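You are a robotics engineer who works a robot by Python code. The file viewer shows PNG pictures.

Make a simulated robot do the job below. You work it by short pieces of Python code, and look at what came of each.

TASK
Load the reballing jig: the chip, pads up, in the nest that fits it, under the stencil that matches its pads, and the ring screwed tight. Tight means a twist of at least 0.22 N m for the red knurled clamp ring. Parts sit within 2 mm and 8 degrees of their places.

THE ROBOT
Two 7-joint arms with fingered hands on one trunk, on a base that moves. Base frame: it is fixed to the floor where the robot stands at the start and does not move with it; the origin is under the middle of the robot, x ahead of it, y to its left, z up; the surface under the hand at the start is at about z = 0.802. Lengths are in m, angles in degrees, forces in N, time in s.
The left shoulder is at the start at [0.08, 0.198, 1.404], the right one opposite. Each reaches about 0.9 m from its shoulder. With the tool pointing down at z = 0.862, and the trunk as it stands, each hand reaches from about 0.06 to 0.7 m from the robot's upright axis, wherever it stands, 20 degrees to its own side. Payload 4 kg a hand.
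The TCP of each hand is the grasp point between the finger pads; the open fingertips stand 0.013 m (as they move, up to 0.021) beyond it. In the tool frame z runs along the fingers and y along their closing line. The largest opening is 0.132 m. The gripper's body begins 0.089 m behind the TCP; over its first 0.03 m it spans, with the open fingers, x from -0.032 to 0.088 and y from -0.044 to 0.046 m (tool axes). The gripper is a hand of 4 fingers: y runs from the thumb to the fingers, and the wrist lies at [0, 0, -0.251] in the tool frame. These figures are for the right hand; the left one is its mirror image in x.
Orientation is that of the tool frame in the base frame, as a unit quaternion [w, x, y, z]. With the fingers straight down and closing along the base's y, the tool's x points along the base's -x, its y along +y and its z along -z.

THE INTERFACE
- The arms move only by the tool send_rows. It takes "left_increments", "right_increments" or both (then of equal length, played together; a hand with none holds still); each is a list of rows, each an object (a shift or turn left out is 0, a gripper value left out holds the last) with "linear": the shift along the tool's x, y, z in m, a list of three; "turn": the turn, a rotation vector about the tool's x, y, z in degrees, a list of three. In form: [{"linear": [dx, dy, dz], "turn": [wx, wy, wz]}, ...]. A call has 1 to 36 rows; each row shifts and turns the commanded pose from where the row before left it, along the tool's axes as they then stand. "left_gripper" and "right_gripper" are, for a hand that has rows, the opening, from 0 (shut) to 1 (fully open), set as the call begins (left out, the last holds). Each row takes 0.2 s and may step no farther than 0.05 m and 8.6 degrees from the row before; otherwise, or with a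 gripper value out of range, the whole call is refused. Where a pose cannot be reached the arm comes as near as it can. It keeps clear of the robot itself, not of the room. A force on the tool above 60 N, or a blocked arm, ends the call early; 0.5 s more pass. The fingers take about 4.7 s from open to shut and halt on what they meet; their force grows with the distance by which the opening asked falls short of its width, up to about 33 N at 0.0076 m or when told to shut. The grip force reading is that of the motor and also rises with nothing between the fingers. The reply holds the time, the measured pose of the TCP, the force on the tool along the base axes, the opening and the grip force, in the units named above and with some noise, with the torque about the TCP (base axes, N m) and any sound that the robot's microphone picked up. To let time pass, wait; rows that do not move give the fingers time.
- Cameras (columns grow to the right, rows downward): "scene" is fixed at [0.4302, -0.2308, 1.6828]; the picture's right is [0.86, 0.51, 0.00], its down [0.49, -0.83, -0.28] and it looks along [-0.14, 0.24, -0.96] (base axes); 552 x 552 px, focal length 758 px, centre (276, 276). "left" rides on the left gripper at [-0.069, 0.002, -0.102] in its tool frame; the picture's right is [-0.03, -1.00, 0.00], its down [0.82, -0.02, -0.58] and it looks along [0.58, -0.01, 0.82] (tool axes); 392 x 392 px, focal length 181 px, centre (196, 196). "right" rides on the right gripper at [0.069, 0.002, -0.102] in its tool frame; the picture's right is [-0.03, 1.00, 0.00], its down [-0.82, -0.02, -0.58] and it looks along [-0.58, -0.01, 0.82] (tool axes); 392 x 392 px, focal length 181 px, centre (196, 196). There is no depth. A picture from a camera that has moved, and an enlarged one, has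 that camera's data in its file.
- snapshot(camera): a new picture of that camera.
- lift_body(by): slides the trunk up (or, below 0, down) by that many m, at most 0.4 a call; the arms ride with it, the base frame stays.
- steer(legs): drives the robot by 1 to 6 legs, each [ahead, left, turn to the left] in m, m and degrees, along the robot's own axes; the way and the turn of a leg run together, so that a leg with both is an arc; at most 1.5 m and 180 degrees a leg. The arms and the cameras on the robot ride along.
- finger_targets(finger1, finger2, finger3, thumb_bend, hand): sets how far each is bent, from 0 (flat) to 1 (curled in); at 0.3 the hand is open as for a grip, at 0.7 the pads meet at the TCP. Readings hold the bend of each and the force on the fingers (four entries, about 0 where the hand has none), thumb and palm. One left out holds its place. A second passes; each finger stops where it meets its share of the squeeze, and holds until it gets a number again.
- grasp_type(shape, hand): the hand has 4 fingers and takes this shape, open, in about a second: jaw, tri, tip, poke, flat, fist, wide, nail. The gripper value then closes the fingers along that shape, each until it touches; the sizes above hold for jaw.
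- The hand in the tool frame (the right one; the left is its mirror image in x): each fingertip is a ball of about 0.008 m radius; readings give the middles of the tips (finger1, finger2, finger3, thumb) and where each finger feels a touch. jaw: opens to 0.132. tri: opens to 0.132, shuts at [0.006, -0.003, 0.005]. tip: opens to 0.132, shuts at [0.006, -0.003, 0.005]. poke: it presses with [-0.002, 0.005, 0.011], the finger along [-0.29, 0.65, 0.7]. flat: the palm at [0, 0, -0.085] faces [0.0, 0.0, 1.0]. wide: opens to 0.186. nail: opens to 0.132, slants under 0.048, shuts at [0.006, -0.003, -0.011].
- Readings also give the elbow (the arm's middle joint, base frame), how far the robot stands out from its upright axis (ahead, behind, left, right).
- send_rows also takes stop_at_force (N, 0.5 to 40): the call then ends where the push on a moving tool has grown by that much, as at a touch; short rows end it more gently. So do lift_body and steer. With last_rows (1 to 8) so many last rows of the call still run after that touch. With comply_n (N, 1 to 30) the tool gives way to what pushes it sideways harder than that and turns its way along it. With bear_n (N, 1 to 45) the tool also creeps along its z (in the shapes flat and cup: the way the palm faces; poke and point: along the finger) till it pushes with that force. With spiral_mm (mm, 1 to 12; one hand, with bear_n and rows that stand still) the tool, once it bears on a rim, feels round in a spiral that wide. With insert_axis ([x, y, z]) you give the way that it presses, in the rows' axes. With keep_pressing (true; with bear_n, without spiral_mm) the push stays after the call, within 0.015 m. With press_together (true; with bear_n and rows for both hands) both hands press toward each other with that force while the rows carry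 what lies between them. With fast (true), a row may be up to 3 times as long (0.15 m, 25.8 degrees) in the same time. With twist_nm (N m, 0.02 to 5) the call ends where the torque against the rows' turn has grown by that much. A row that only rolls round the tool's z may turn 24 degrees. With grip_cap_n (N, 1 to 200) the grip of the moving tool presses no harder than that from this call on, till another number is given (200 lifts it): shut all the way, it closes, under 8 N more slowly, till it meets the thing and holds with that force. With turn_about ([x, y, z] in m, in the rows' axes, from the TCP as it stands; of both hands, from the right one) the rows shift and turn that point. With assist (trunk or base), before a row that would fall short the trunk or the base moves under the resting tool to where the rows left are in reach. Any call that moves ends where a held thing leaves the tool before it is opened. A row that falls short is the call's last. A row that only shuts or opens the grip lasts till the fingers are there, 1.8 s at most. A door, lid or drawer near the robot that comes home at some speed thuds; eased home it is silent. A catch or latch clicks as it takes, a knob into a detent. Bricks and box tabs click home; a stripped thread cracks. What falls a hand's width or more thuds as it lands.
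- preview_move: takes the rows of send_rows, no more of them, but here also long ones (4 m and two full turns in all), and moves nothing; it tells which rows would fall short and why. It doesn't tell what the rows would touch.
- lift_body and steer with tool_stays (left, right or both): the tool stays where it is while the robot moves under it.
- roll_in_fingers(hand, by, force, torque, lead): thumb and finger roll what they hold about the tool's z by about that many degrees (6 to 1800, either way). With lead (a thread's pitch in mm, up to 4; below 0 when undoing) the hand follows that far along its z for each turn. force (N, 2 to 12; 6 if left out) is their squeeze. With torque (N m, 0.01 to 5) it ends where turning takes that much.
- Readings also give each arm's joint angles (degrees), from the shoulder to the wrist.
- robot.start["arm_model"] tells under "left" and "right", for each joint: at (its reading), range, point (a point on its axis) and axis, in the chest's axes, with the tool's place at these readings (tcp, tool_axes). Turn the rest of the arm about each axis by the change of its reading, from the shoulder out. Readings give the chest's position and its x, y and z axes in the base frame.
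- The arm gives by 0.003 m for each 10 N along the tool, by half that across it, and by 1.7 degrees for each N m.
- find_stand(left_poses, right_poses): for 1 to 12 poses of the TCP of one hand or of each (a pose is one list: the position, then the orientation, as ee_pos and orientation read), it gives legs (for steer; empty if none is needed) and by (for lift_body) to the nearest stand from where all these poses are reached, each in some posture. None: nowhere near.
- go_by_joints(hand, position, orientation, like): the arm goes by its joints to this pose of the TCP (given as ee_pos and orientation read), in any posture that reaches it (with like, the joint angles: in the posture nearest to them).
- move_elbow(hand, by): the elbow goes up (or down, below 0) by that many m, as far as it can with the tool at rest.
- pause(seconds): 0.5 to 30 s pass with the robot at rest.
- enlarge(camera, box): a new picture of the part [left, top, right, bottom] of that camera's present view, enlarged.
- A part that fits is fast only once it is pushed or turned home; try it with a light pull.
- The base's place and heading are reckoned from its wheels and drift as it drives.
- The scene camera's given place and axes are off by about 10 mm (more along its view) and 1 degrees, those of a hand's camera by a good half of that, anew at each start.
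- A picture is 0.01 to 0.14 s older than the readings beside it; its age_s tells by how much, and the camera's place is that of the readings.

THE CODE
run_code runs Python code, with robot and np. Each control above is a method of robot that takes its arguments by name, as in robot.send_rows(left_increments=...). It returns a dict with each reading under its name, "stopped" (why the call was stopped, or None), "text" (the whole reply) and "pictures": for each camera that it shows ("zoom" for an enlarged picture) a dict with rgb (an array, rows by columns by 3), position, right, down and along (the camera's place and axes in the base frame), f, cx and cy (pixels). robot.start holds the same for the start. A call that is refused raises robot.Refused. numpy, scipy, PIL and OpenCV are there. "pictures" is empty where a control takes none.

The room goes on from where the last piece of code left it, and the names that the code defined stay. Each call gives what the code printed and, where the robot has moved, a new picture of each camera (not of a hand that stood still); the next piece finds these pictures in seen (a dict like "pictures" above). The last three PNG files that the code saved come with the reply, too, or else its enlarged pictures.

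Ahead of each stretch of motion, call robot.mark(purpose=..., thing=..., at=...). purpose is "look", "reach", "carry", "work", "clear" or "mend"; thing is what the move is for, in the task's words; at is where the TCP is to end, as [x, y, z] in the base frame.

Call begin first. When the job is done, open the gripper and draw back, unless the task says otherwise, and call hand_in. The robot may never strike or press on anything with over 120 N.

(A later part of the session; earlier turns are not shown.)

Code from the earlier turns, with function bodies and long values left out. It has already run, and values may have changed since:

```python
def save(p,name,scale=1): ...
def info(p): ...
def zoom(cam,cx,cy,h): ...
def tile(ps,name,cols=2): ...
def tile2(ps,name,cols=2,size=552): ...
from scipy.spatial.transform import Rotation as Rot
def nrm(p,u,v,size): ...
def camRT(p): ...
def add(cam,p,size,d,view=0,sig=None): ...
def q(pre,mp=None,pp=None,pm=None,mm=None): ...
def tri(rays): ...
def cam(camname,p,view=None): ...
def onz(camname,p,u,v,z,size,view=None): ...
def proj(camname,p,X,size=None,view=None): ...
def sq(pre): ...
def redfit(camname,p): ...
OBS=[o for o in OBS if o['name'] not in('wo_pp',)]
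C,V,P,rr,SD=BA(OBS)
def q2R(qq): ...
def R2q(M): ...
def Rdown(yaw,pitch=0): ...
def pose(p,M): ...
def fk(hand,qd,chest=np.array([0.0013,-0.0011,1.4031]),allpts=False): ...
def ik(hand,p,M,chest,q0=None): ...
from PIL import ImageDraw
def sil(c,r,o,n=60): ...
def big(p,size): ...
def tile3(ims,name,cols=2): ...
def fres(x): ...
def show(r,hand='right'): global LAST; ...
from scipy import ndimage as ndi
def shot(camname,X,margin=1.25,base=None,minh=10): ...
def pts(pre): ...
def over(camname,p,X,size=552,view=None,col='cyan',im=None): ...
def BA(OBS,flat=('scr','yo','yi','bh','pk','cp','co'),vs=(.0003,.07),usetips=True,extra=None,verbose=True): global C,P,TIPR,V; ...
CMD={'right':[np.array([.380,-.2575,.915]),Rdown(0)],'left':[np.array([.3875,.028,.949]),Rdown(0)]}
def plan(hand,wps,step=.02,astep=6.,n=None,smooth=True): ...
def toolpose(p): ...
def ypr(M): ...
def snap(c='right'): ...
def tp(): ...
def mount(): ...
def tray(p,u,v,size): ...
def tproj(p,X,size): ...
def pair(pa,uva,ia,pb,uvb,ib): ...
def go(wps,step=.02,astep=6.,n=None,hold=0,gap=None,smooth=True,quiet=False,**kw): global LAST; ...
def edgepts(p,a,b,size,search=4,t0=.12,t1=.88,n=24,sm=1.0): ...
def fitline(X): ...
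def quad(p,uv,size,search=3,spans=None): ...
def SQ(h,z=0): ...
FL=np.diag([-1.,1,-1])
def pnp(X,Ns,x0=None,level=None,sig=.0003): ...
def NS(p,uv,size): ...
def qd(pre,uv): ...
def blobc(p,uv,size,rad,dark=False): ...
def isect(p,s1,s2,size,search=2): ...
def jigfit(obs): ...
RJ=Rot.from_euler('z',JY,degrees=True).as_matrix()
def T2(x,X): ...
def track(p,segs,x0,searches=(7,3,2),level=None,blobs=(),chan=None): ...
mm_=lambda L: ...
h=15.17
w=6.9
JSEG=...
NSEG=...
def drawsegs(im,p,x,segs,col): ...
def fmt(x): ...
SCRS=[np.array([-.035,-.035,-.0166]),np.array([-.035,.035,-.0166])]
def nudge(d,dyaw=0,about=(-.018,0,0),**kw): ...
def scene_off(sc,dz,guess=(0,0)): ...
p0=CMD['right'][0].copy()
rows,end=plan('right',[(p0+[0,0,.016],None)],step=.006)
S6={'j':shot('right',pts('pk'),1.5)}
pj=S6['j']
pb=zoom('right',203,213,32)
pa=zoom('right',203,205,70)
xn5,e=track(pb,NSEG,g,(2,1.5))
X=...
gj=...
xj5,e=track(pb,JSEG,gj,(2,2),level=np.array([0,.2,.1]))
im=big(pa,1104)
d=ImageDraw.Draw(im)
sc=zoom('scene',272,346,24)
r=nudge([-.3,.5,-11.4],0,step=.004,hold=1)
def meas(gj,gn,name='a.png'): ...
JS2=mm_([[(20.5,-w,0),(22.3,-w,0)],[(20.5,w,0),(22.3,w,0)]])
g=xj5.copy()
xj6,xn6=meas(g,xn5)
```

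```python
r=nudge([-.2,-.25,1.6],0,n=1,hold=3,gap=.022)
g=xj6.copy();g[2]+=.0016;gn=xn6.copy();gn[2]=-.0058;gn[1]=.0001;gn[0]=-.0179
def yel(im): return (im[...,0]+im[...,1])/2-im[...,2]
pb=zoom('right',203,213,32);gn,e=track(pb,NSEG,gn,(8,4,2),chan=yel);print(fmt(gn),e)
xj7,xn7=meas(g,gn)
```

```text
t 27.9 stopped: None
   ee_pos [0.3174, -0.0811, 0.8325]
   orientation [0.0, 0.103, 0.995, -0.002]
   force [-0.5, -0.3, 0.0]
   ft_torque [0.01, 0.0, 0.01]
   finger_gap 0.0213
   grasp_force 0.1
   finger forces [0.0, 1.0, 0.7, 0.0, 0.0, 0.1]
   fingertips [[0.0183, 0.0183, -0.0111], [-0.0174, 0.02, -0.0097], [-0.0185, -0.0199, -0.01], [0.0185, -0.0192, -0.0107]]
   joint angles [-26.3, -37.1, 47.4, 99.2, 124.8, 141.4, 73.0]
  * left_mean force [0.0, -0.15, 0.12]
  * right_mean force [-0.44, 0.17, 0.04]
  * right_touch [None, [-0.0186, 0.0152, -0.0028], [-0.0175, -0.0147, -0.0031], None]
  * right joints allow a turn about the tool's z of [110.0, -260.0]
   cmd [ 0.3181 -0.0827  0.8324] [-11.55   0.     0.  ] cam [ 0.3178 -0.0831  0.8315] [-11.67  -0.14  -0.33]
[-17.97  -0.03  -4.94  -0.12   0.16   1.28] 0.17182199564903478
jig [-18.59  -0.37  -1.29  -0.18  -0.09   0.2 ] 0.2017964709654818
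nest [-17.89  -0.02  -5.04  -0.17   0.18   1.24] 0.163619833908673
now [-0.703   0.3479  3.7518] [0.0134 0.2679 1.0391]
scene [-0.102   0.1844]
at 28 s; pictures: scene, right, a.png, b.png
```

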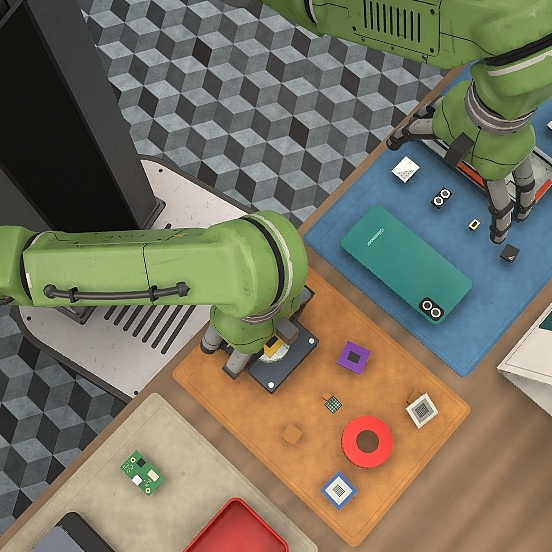

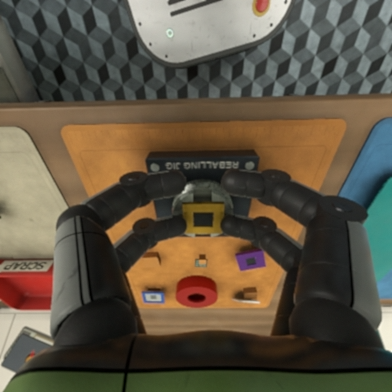

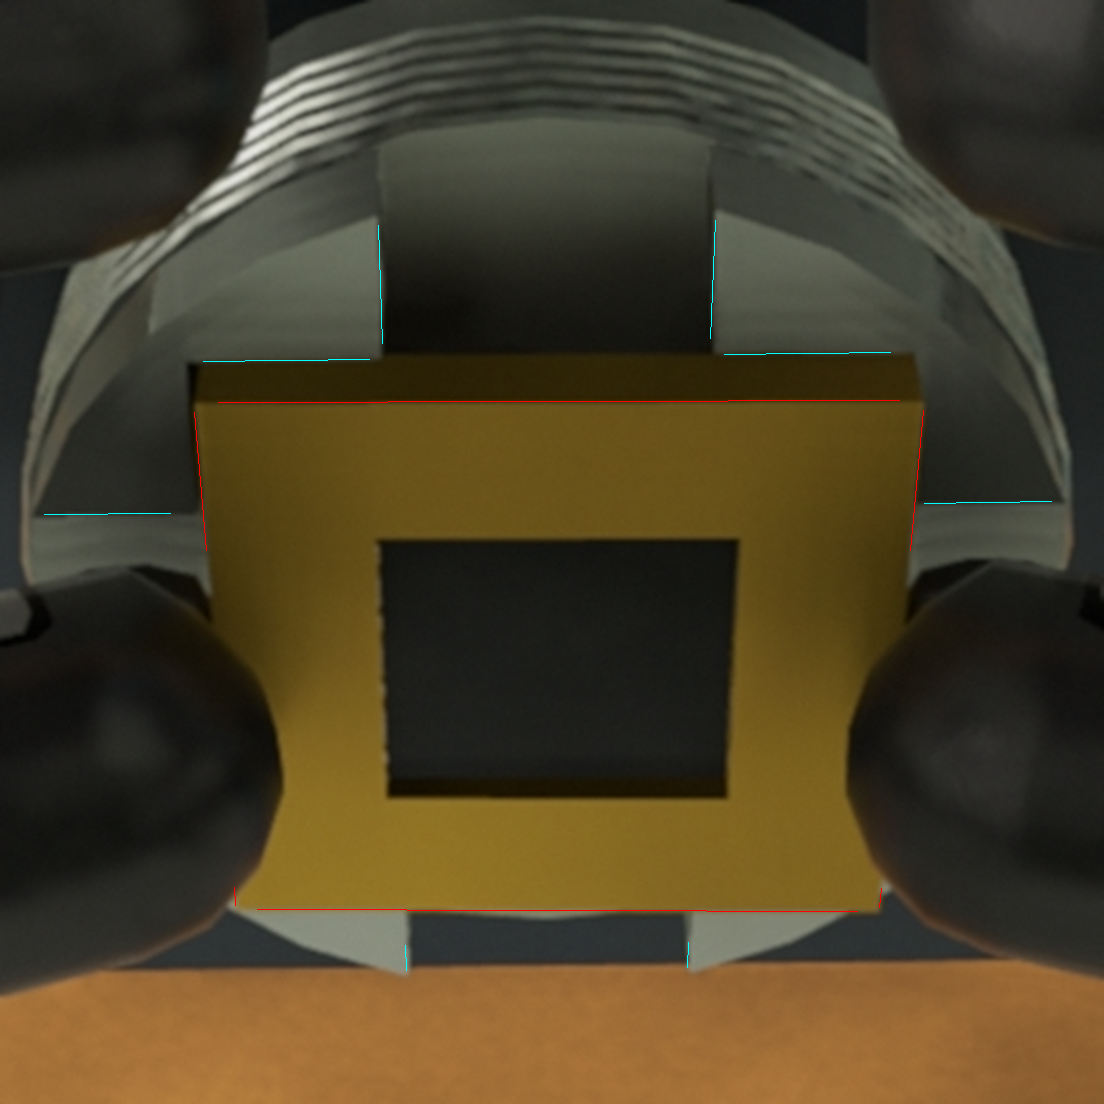

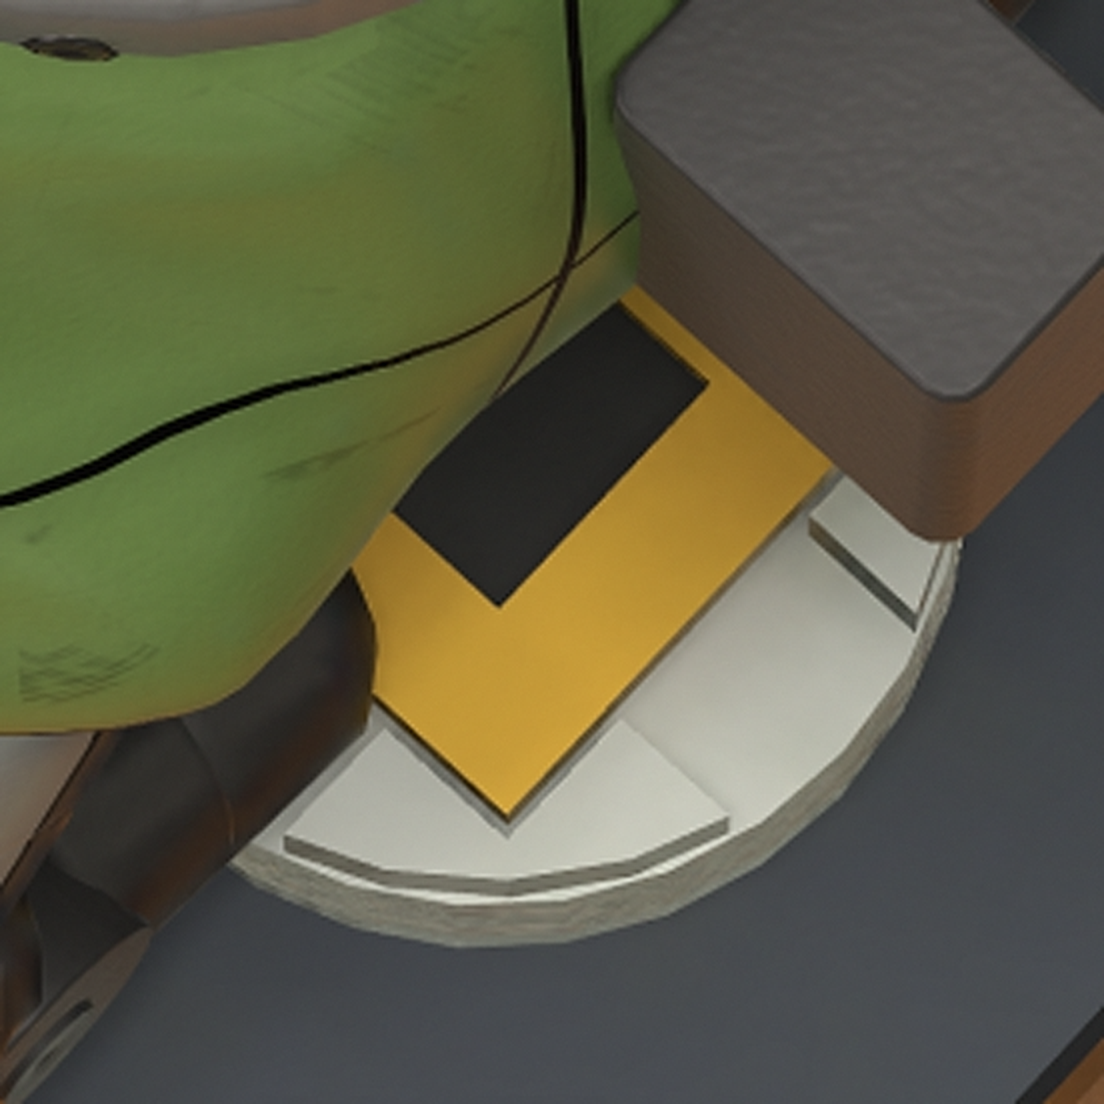

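```python
p0=CMD['right'][0].copy();d=RJ@np.array([.25,-.26,0])/1000
r=go([(p0+d+[0,0,-.0001],None),(p0+d+[0,0,-.0058],None)],n=12,smooth=False,hold=1,stop_at_force=3.5)
pb=zoom('right',203,213,34);save(pb,'a.png',2.8);sc=zoom('scene',272,346,24);save(sc,'b.png',2)
```

```text
t 31.1 stopped: stopped in row 13 (right hand): the force on the tool changed by as much as was asked; the commanded pose now lies on the row's line, as far along as the tool got
   ee_pos [0.3183, -0.0816, 0.8277]
   orientation [0.001, 0.103, 0.995, -0.002]
   force [-0.2, 0.4, 2.3]
   ft_torque [0.0, -0.02, 0.01]
   finger_gap 0.0228
   grasp_force 0.1
   finger forces [0.1, 5.4, 4.7, 0.0, 0.1, 0.0]
   fingertips [[0.0183, 0.0183, -0.0111], [-0.0182, 0.02, -0.0109], [-0.0185, -0.0201, -0.0117], [0.0185, -0.0192, -0.0107]]
   joint angles [-26.1, -36.6, 46.3, 99.3, 125.7, 140.1, 73.8]
  * right_touch [None, [-0.0194, 0.0153, -0.0028], [-0.0172, -0.0149, -0.0027], None]
  * right joints allow a turn about the tool's z of [110.0, -260.0]
  * stopped in row 13 (right hand) the force on the tool changed by as much as was asked; the commanded pose now lies on the row's line, as far along as the tool got
   cmd [ 0.3183 -0.0816  0.8277] [-11.55   0.     0.  ] cam [ 0.3177 -0.0833  0.8263] [-11.63  -0.17  -0.22]
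at 31 s; pictures: scene, right, a.png, b.png
```

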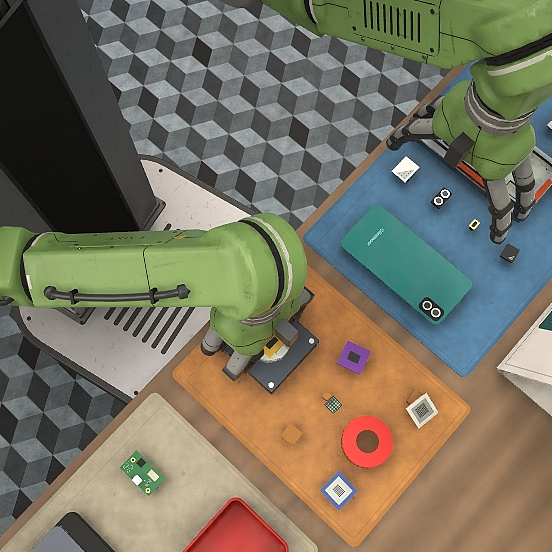

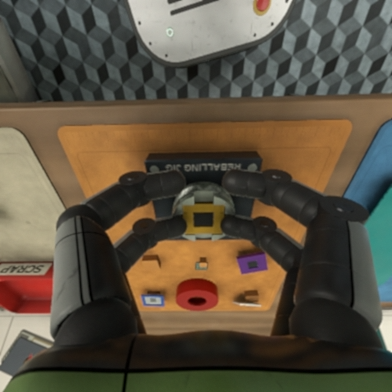

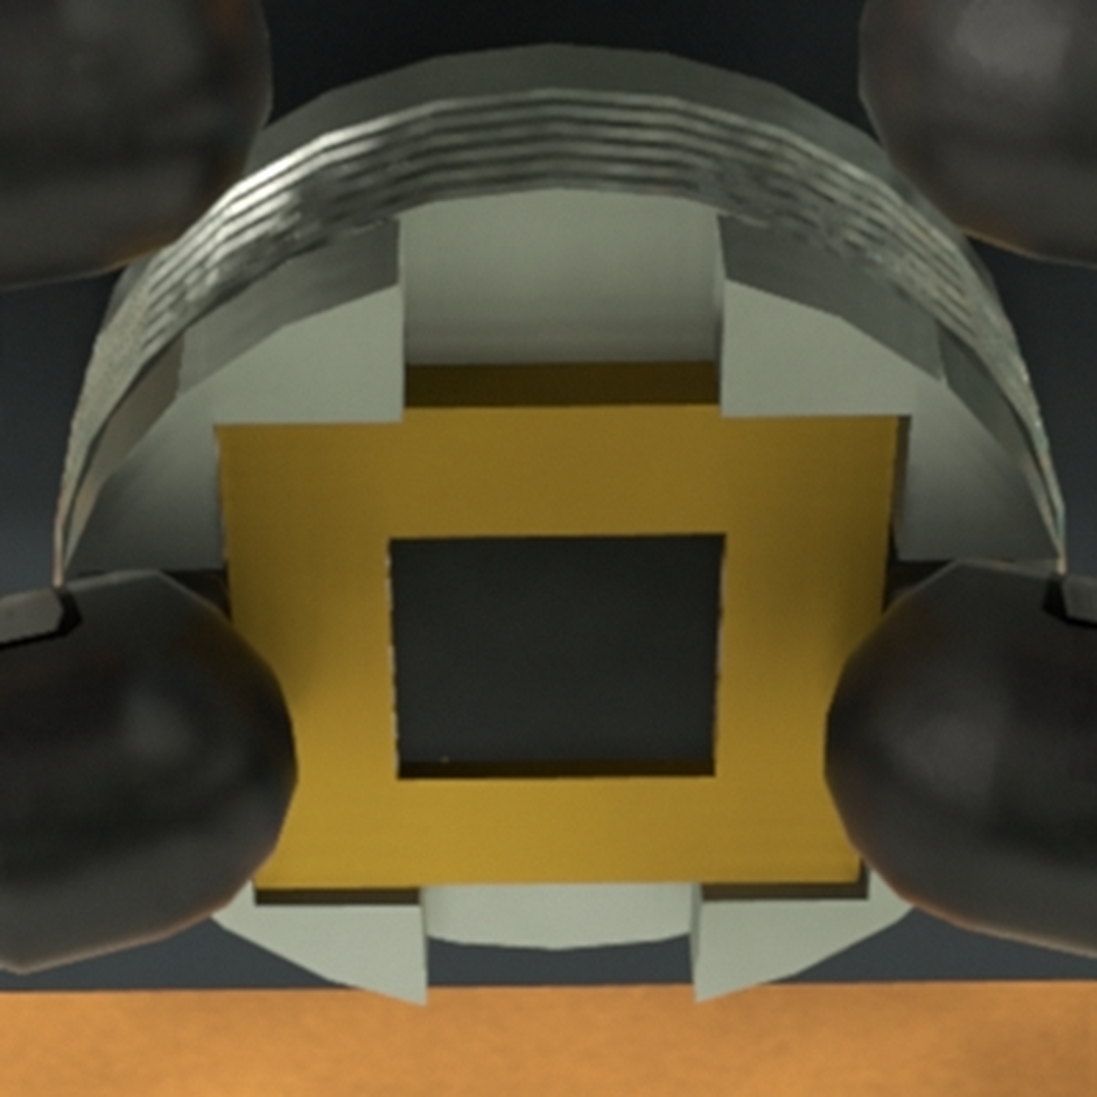

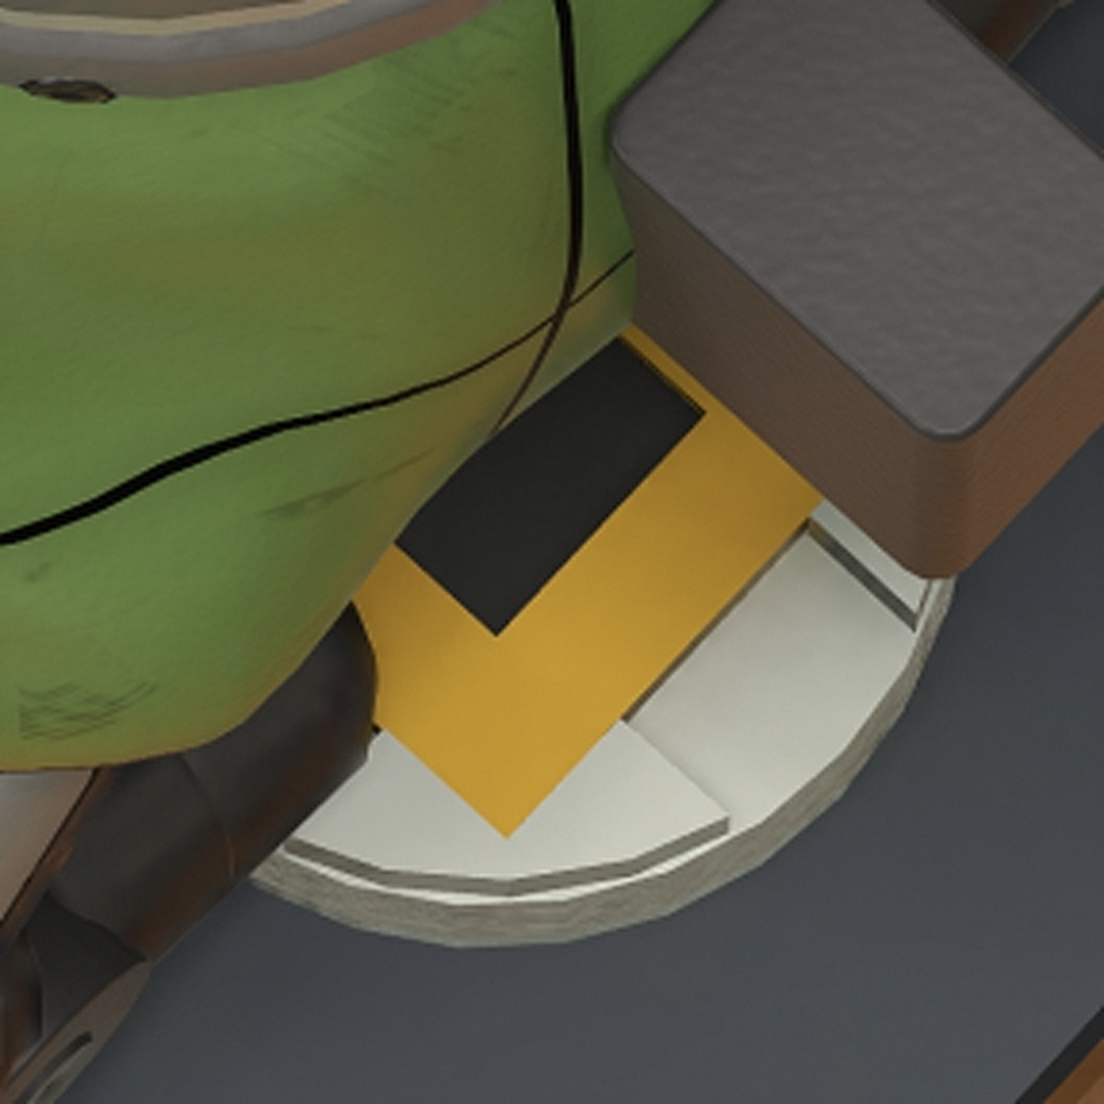

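```python
CMD['right'][0]=np.r_[(p0+d)[:2],.8269]
p0=CMD['right'][0].copy()
robot.mark(purpose='clear',thing='yellow nest',at=(p0+[0,0,.016]).tolist())
r=go(None,hold=4,gap=.038)
f=np.array(r['right_fingertips'])
if f[1,1]-f[2,1]>.046:
    r=go([(p0+[0,0,.016],None)],step=.008)
    S6={'j':shot('right',pts('pk'),1.5)}
    save(S6['j'],'a.png',1104/392)
```

```text
t 32.7 stopped: None
   ee_pos [0.3183, -0.0818, 0.8272]
   orientation [0.0, 0.103, 0.995, -0.002]
   force [0.7, -0.3, -0.5]
   ft_torque [0.02, 0.01, 0.0]
   finger_gap 0.0376
   grasp_force 0.2
   finger forces [0.0, 0.0, 0.1, 0.1, 0.0, 0.1]
   fingertips [[0.0174, 0.026, -0.0118], [-0.0185, 0.027, -0.011], [-0.0177, -0.027, -0.0104], [0.0187, -0.0267, -0.0114]]
   joint angles [-26.1, -36.6, 46.2, 99.3, 125.7, 140.1, 73.8]
  * left_mean force [-0.02, 0.03, -0.08]
  * right_mean force [-0.09, -0.07, 0.16]
  * right joints allow a turn about the tool's z of [110.0, -260.0]
   cmd [ 0.3183 -0.083   0.8269] [-11.55   0.     0.  ] cam [ 0.3178 -0.0834  0.8258] [-11.64  -0.1   -0.24]
t 34.0 stopped: None
   ee_pos [0.3194, -0.0818, 0.8433]
   orientation [0.001, 0.103, 0.995, -0.002]
   force [-0.3, 0.1, -0.8]
   ft_torque [0.01, -0.01, 0.03]
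   finger_gap 0.0376
   grasp_force 0.0
   finger forces [0.1, 0.0, 0.0, 0.1, 0.0, 0.0]
   fingertips [[0.0174, 0.026, -0.0118], [-0.0185, 0.027, -0.011], [-0.0177, -0.027, -0.0104], [0.0187, -0.0267, -0.0114]]
   joint angles [-26.2, -38.2, 50.1, 99.0, 122.5, 144.3, 70.7]
  * right joints allow a turn about the tool's z of [110.0, -260.0]
   cmd [ 0.3183 -0.083   0.8429] [-11.55   0.     0.  ] cam [ 0.3182 -0.082   0.8423] [-11.75  -0.15  -0.21]
at 34 s; pictures: scene, right, a.png
```

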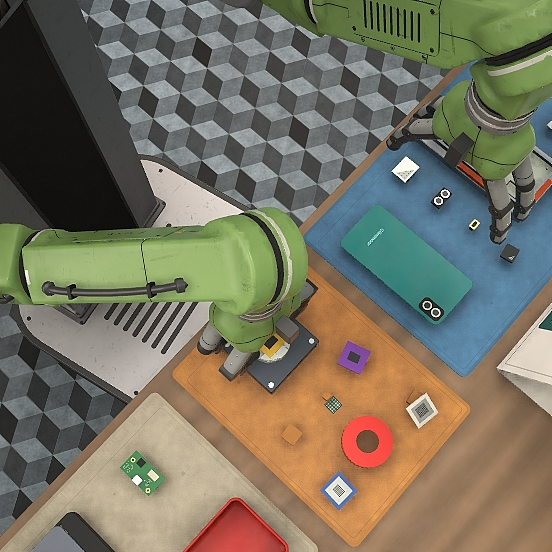

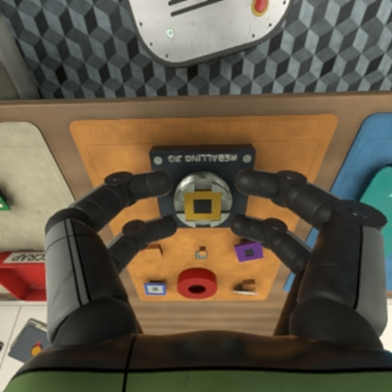

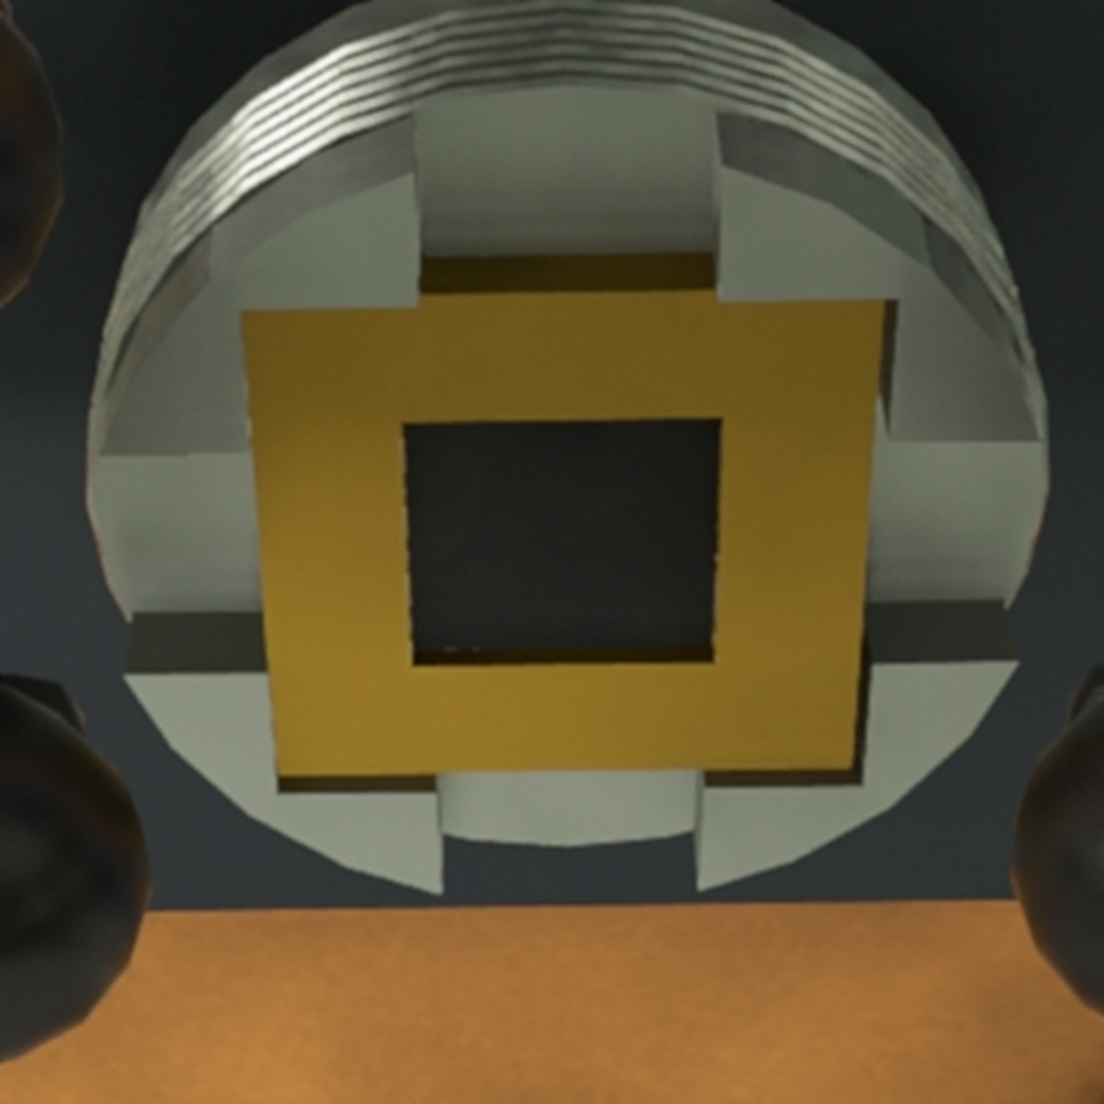

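```python
CH=pts('cp').mean(0);Mc=Rdown(-9.5);RC=Rot.from_euler('z',-9.5,degrees=True).as_matrix()
tc_=CH+RC@[-.0012,-.0007,0]-Mc@[-.018,0,0];tc_[2]=.8065
robot.mark(purpose='reach',thing='chip',at=[float(tc_[0]),float(tc_[1]),.799])
off=np.array([.0006,0,0])
r=go([(tc_+off+[-.022,.006,.036],Rdown(-10)),(tc_+off+[-.004,.001,.024],Mc),(tc_+off+[0,0,.012],None),(tc_+off,None)],step=.016,gap=.015,hold=1)
S7={'c':shot('right',pts('co'),2.2),'p':shot('right',pts('po'),1.6),'all':zoom('right',215,200,90),'L':shot('left',np.r_[pts('po'),pts('co')],1.4),'j':shot('right',pts('pk'),1.5)}
AP=np.array(list(P.values()))
over('right',S7['c'],AP,1104).save('a.png')
tile3([over('right',S7['all'],AP),over('right',S7['p'],AP),over('left',S7['L'],AP,view=2),over('right',S7['j'],AP)],'b.png')
```

```text
t 36.5 stopped: None
   ee_pos [0.4162, -0.1068, 0.8082]
   orientation [0.0, 0.085, 0.996, 0.0]
   force [0.0, 0.4, -0.6]
   ft_torque [0.02, 0.01, 0.02]
   finger_gap 0.014
   grasp_force 0.0
   finger forces [0.0, 0.0, 0.0, 0.0, 0.0, 0.1]
   fingertips [[0.0179, 0.015, -0.0117], [-0.0174, 0.0158, -0.011], [-0.0181, -0.0155, -0.0107], [0.0181, -0.0165, -0.0111]]
   joint angles [-15.2, -19.2, 42.3, 82.9, 130.1, 134.2, 65.0]
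  * right joints allow a turn about the tool's z of [110.0, -250.0]
   cmd [ 0.417  -0.1065  0.8065] [-9.5  0.   0. ] cam [ 0.416  -0.1079  0.8064] [-9.55 -0.09  0.05]
at 37 s; pictures: scene, right, a.png, b.png
```

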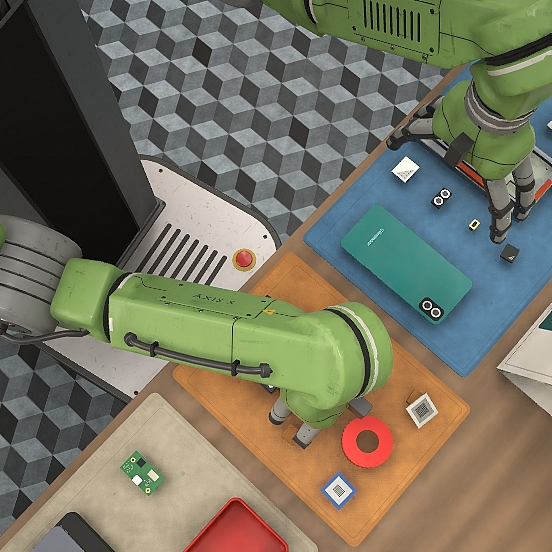

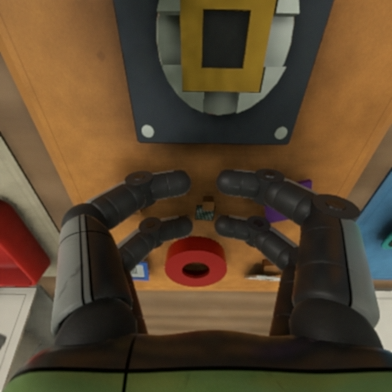

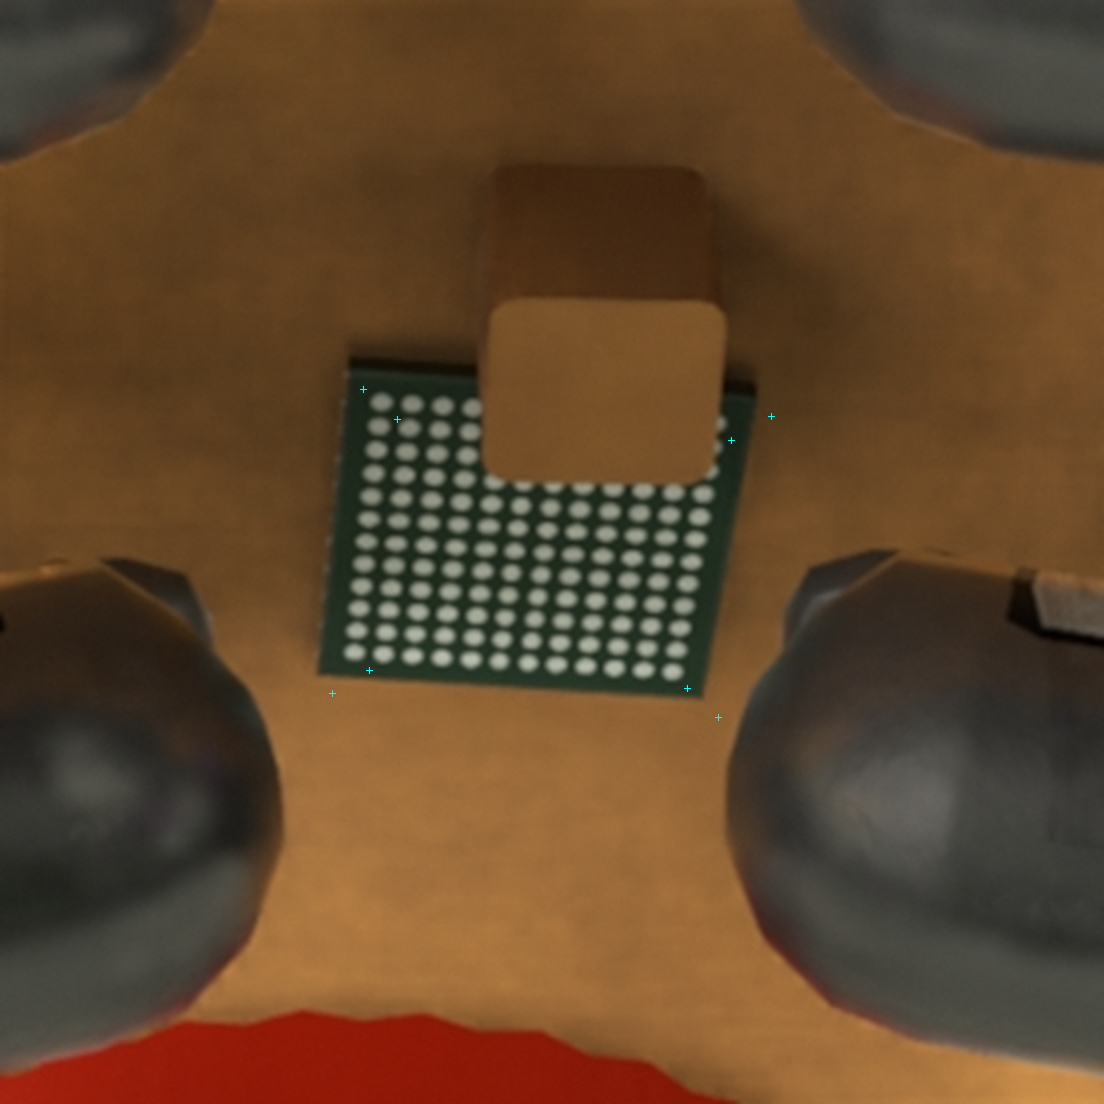

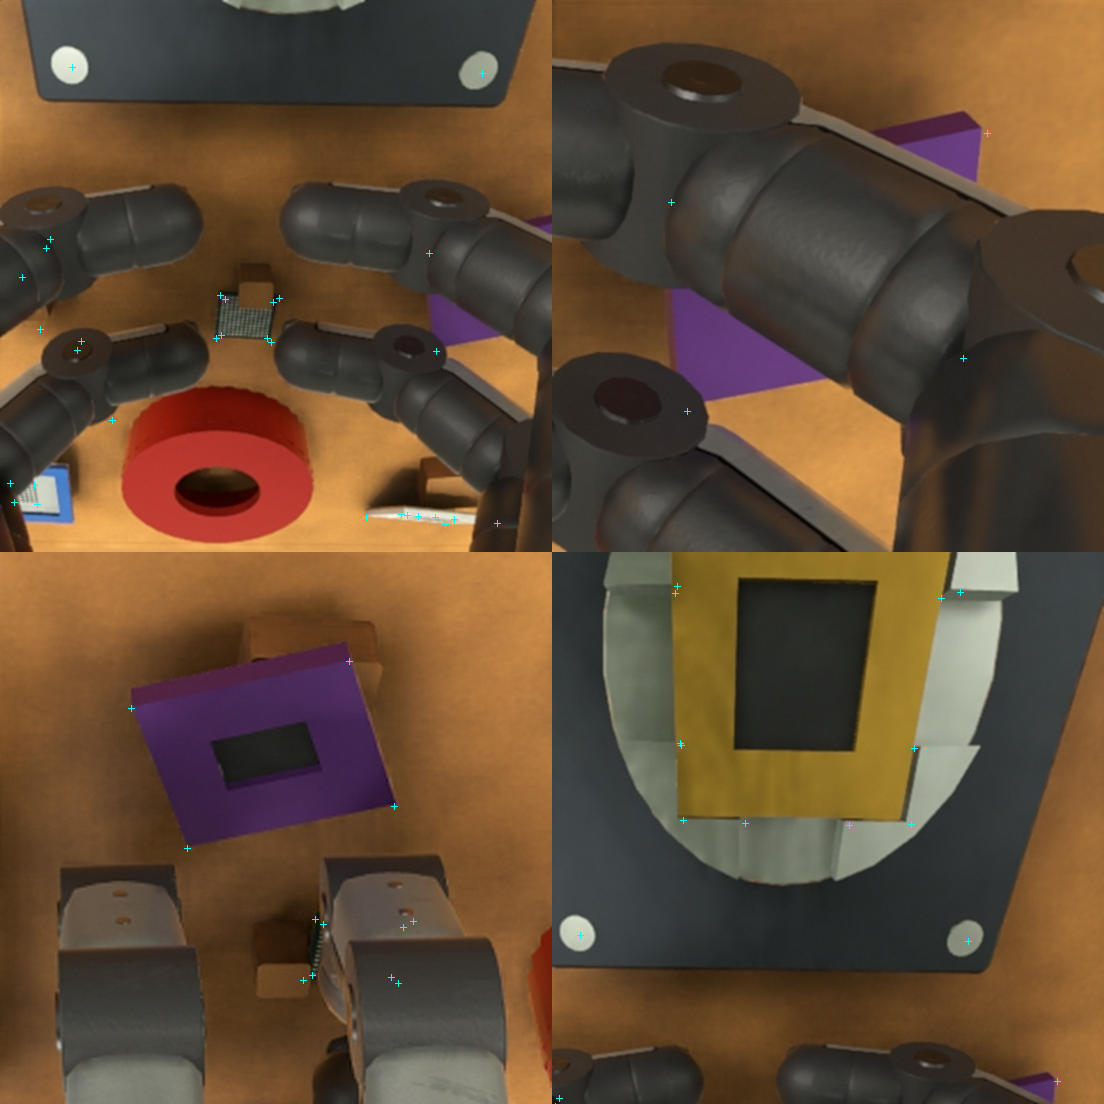

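```python
PITCH=.01235/11
GRID=np.array([[(i-5.5)*PITCH,(j-5.5)*PITCH,0] for i in range(12) for j in range(12)])
def dots(p,dark=False,sp=10):
    im=np.asarray(p['rgb']).astype(float).mean(2)
    if dark: im=-im
    lg=-ndi.gaussian_laplace(im,sp*.24);mx=(ndi.maximum_filter(lg,int(sp*.55)|1)==lg)&(lg>.3*np.percentile(lg,99.7))
    out=[]
    for v,u in zip(*np.nonzero(mx)):
        if 1<u<im.shape[1]-2 and 1<v<im.shape[0]-2:
            du=.5*(lg[v,u-1]-lg[v,u+1])/(lg[v,u-1]-2*lg[v,u]+lg[v,u+1]);dv=.5*(lg[v-1,u]-lg[v+1,u])/(lg[v-1,u]-2*lg[v,u]+lg[v+1,u]);out.append((u+du,v+dv))
    return np.array(out)
def gridfit(p,x0,dark=False,level=None):
    W=np.asarray(p['rgb']).shape[0];x=np.array(x0[:6],float);U=tproj(p,T2(x,GRID),W);sp=np.linalg.norm(U[1]-U[0])*.5+np.linalg.norm(U[12]-U[0])*.5
    D=dots(p,dark,sp)
    for tol in(.35*sp,.15*sp,.07*sp):
        U=tproj(p,T2(x,GRID),W);dd=np.linalg.norm(U[:,None]-D[None],axis=2);ok=dd.min(1)<tol;Dm=D[dd.argmin(1)][ok]
        x,e=pnp(GRID[ok],NS(p,Dm,W),x,level,sig=.0001)
    return x,e,int(ok.sum())
pc=S7['c']
g,e=pnp(SQ(.0075),NS(pc,[(350,371),(318,673),(702,697),(755,396)],1104));print(fmt(g),e)
xc,e,n_=gridfit(pc,g);print('chip',fmt(xc),e,n_)
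cg=SQ(5.5*PITCH);add('right',pc,1104,qd('cp',tproj(pc,T2(xc,cg),1104)),7,.0002)
add('right',S7['all'],552,{'scr_pm':tuple(blobc(S7['all'],(69,64),552,19)),'scr_pp':tuple(blobc(S7['all'],(478,70),552,20))},7,.0007)
add('right',S7['p'],552,q('po',mp=(430,128)),7,.0007)
BA(OBS,vs=(.0008,.15))
for k in('scr','pk','co','cp','po'): sq(k)
def tool_ba(p,v):
    Rc,tc=cam('right',p,v);Rm,tm=mount();M=Rc@Rm.T;return tc-M@tm,M
pT,MT=tool_ba(pc,7);print('tool',pT,ypr(MT))
xc,e,n_=gridfit(pc,xc);print('chip',fmt(xc),e,n_,'BA',1000*(pts('cp').mean(0)-pT)@MT)
print('purple in tool',1000*(pts('po')-pT)@MT)
for uv,x in(((444,197),.0276),((410,344),-.0084),((44,203),.0276),((77,350),-.0084)):
    o,d=tray(S7['all'],*uv,552);print('joint',(o+d*(x-o[0])/d[0])*1000)
for uv in((487,297),(729,299),(720,485),(481,482)):
    o,d=tray(pc,*uv,1104);print('block',(o+d*(xc[2]-.0072-o[2])/d[2])*1000)
for uv in((188,576),(213,635),(808,572),(783,630)):
    o,d=tray(pc,*uv,1104);print('nail',(o+d*(-.003-o[2])/d[2])*1000)
```

```text
[-19.35   1.64   4.3   -5.93   0.14  -0.01] 0.4290892353620658
chip [-19.09   1.6    3.9   -5.91   0.16   0.04] 0.9967011349820355 119
scene [ 1.4703 -1.4596 -8.2678] [-0.0913 -0.207  -0.421 ] sd [2.4 2.8 2. ] [0.18 0.15 0.13]
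right [-4.9083 -2.4756 -7.9311] [ 0.2827 -0.0388 -0.2513] sd [0.3 0.6 1. ] [0.1  0.11 0.11]
left [ 0.7558  1.72   -1.2561] [-0.1689 -0.4143 -0.2874] sd [0.8 1.  1.2] [0.11 0.13 0.14]
('left', 0) [ 0.04  0.48 -0.6 ] [ 0.074 -0.094 -0.022]
('left', 1) [ 0.07 -0.01 -0.78] [-0.005  0.003 -0.03 ]
('left', 2) [-0.08 -0.4   1.36] [-0.088  0.042  0.018]
('right', 0) [-0.61 -0.86 -0.09] [ 0.042  0.042 -0.034]
('right', 1) [ 0.53 -0.1   0.89] [0.003 0.079 0.107]
('right', 2) [-0.13  0.64  0.1 ] [ 0.07   0.059 -0.028]
('right', 3) [-0.42  0.65 -0.77] [-0.093  0.019 -0.109]
('right', 5) [ 0.44 -1.08 -0.2 ] [ 0.086 -0.024  0.113]
('right', 7) [ 0.64  0.38 -0.08] [-0.072 -0.069 -0.024]
tip [-0.      0.0002] rms 0.5899738032498947 [('right', 0, 'lugBf', array([-1.7,  3.2]))]
scr c [ 0.3354 -0.0866  0.8167] size 0.07 0.07 yaw -11.75 -11.73 n [ 0.0002 -0.      1.    ]
pk c [ 0.3354 -0.0865  0.8335] size 0.0304 0.0303 yaw -11.82 -11.83 n [-0.0002  0.0001  1.    ]
co c [ 0.4354 -0.1091  0.8033] size 0.015 0.015 yaw -15.3 -15.65 n [ 0.0011 -0.0002  1.    ]
cp c [ 0.4354 -0.1091  0.8032] size 0.0123 0.0123 yaw -15.48 -15.51 n [0.0009 0.0002 1.    ]
po c [ 0.4289 -0.0503  0.814 ] size 0.03 0.0299 yaw 4.8 4.62 n [0.0003 0.0039 1.    ]
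tool [ 0.4165 -0.1075  0.8068] [-9.57 -0.16 -0.02]
chip [-19.09   1.6    3.9   -5.92   0.14   0.02] 0.9962522306693607 119 BA [-18.8638   1.5933   3.6262]
purple in tool [[  8.0874  40.2549  -7.2566]
 [-20.9315  47.6773  -7.2079]
 [-13.6171  76.7295  -7.0759]
 [ 15.4551  69.2598  -7.2224]]
joint [ 27.6     36.0569 -18.9669]
joint [ -8.4     36.3799 -18.5549]
joint [ 27.6    -35.8672 -18.1129]
joint [ -8.4    -35.8545 -18.7386]
block [-2.1838 -0.1939 -3.3038]
block [-2.4536  7.957  -3.3038]
block [-10.5681   7.9118  -3.3038]
block [-10.2446  -0.4271  -3.3038]
nail [-14.5978 -10.8792  -3.    ]
nail [-17.4202 -10.111   -3.    ]
nail [-14.9052  11.2022  -3.    ]
nail [-17.6389  10.426   -3.    ]
at 37 s; pictures: none, as the robot has not moved
```

```python
p0=CMD['right'][0].copy()
pe=p0+RC@[-.0002,0,0]+[0,0,-.0062]
r=go([(pe,None)],n=5,smooth=False,stop_at_force=3,quiet=True)
print(r['stopped'],r['right_finger forces'],r['right_force'])
def chipmeas(g,name='a.png',dark=False,box=(204,217,22)):
    p=zoom('right',*box);W=392
    U=tproj(p,T2(g,GRID),W);sp=np.linalg.norm(U[1]-U[0])*.5+np.linalg.norm(U[12]-U[0])*.5;D=dots(p,dark,sp)
    from scipy.spatial import cKDTree
    tr=cKDTree(D);best=(-1,None)
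    for dyaw in np.arange(-7,7.1,1):
        g2=g.copy();g2[3]+=dyaw;U=tproj(p,T2(g2,GRID),W)
        c=U[78]
        for dpt in D[np.linalg.norm(D-c,axis=1)<3.2*sp]:
            dd=tr.query(U+dpt-c)[0];s=np.exp(-(dd/(.2*sp))**2).sum()
            if s>best[0]: best=(s,U+dpt-c)
    g2,_=pnp(GRID,NS(p,best[1],W),g)
    x,e,n_=gridfit(p,g2,dark);print('grid',fmt(x),round(e,2),n_)
    im=big(p,1104);d=ImageDraw.Draw(im)
    for u,v in tproj(p,T2(x,cg),1104): d.ellipse([u-3,v-3,u+3,v+3],fill='red')
    im.save(name);return x,p
g=xc.copy();g[2]-=.0062
xc1,_=chipmeas(g)
save(shot('left',np.r_[pts('po'),pts('co')],1.4),'b.png',2.8)
```

```text
None [0.1, 0.0, 0.1, 0.0, 0.0, 0.1] [0.0, 0.4, 0.9]
grid [-19.07   1.68  -1.65  -5.93   0.18   0.01] 0.99 117
at 38 s; pictures: scene, right, a.png, b.png
```

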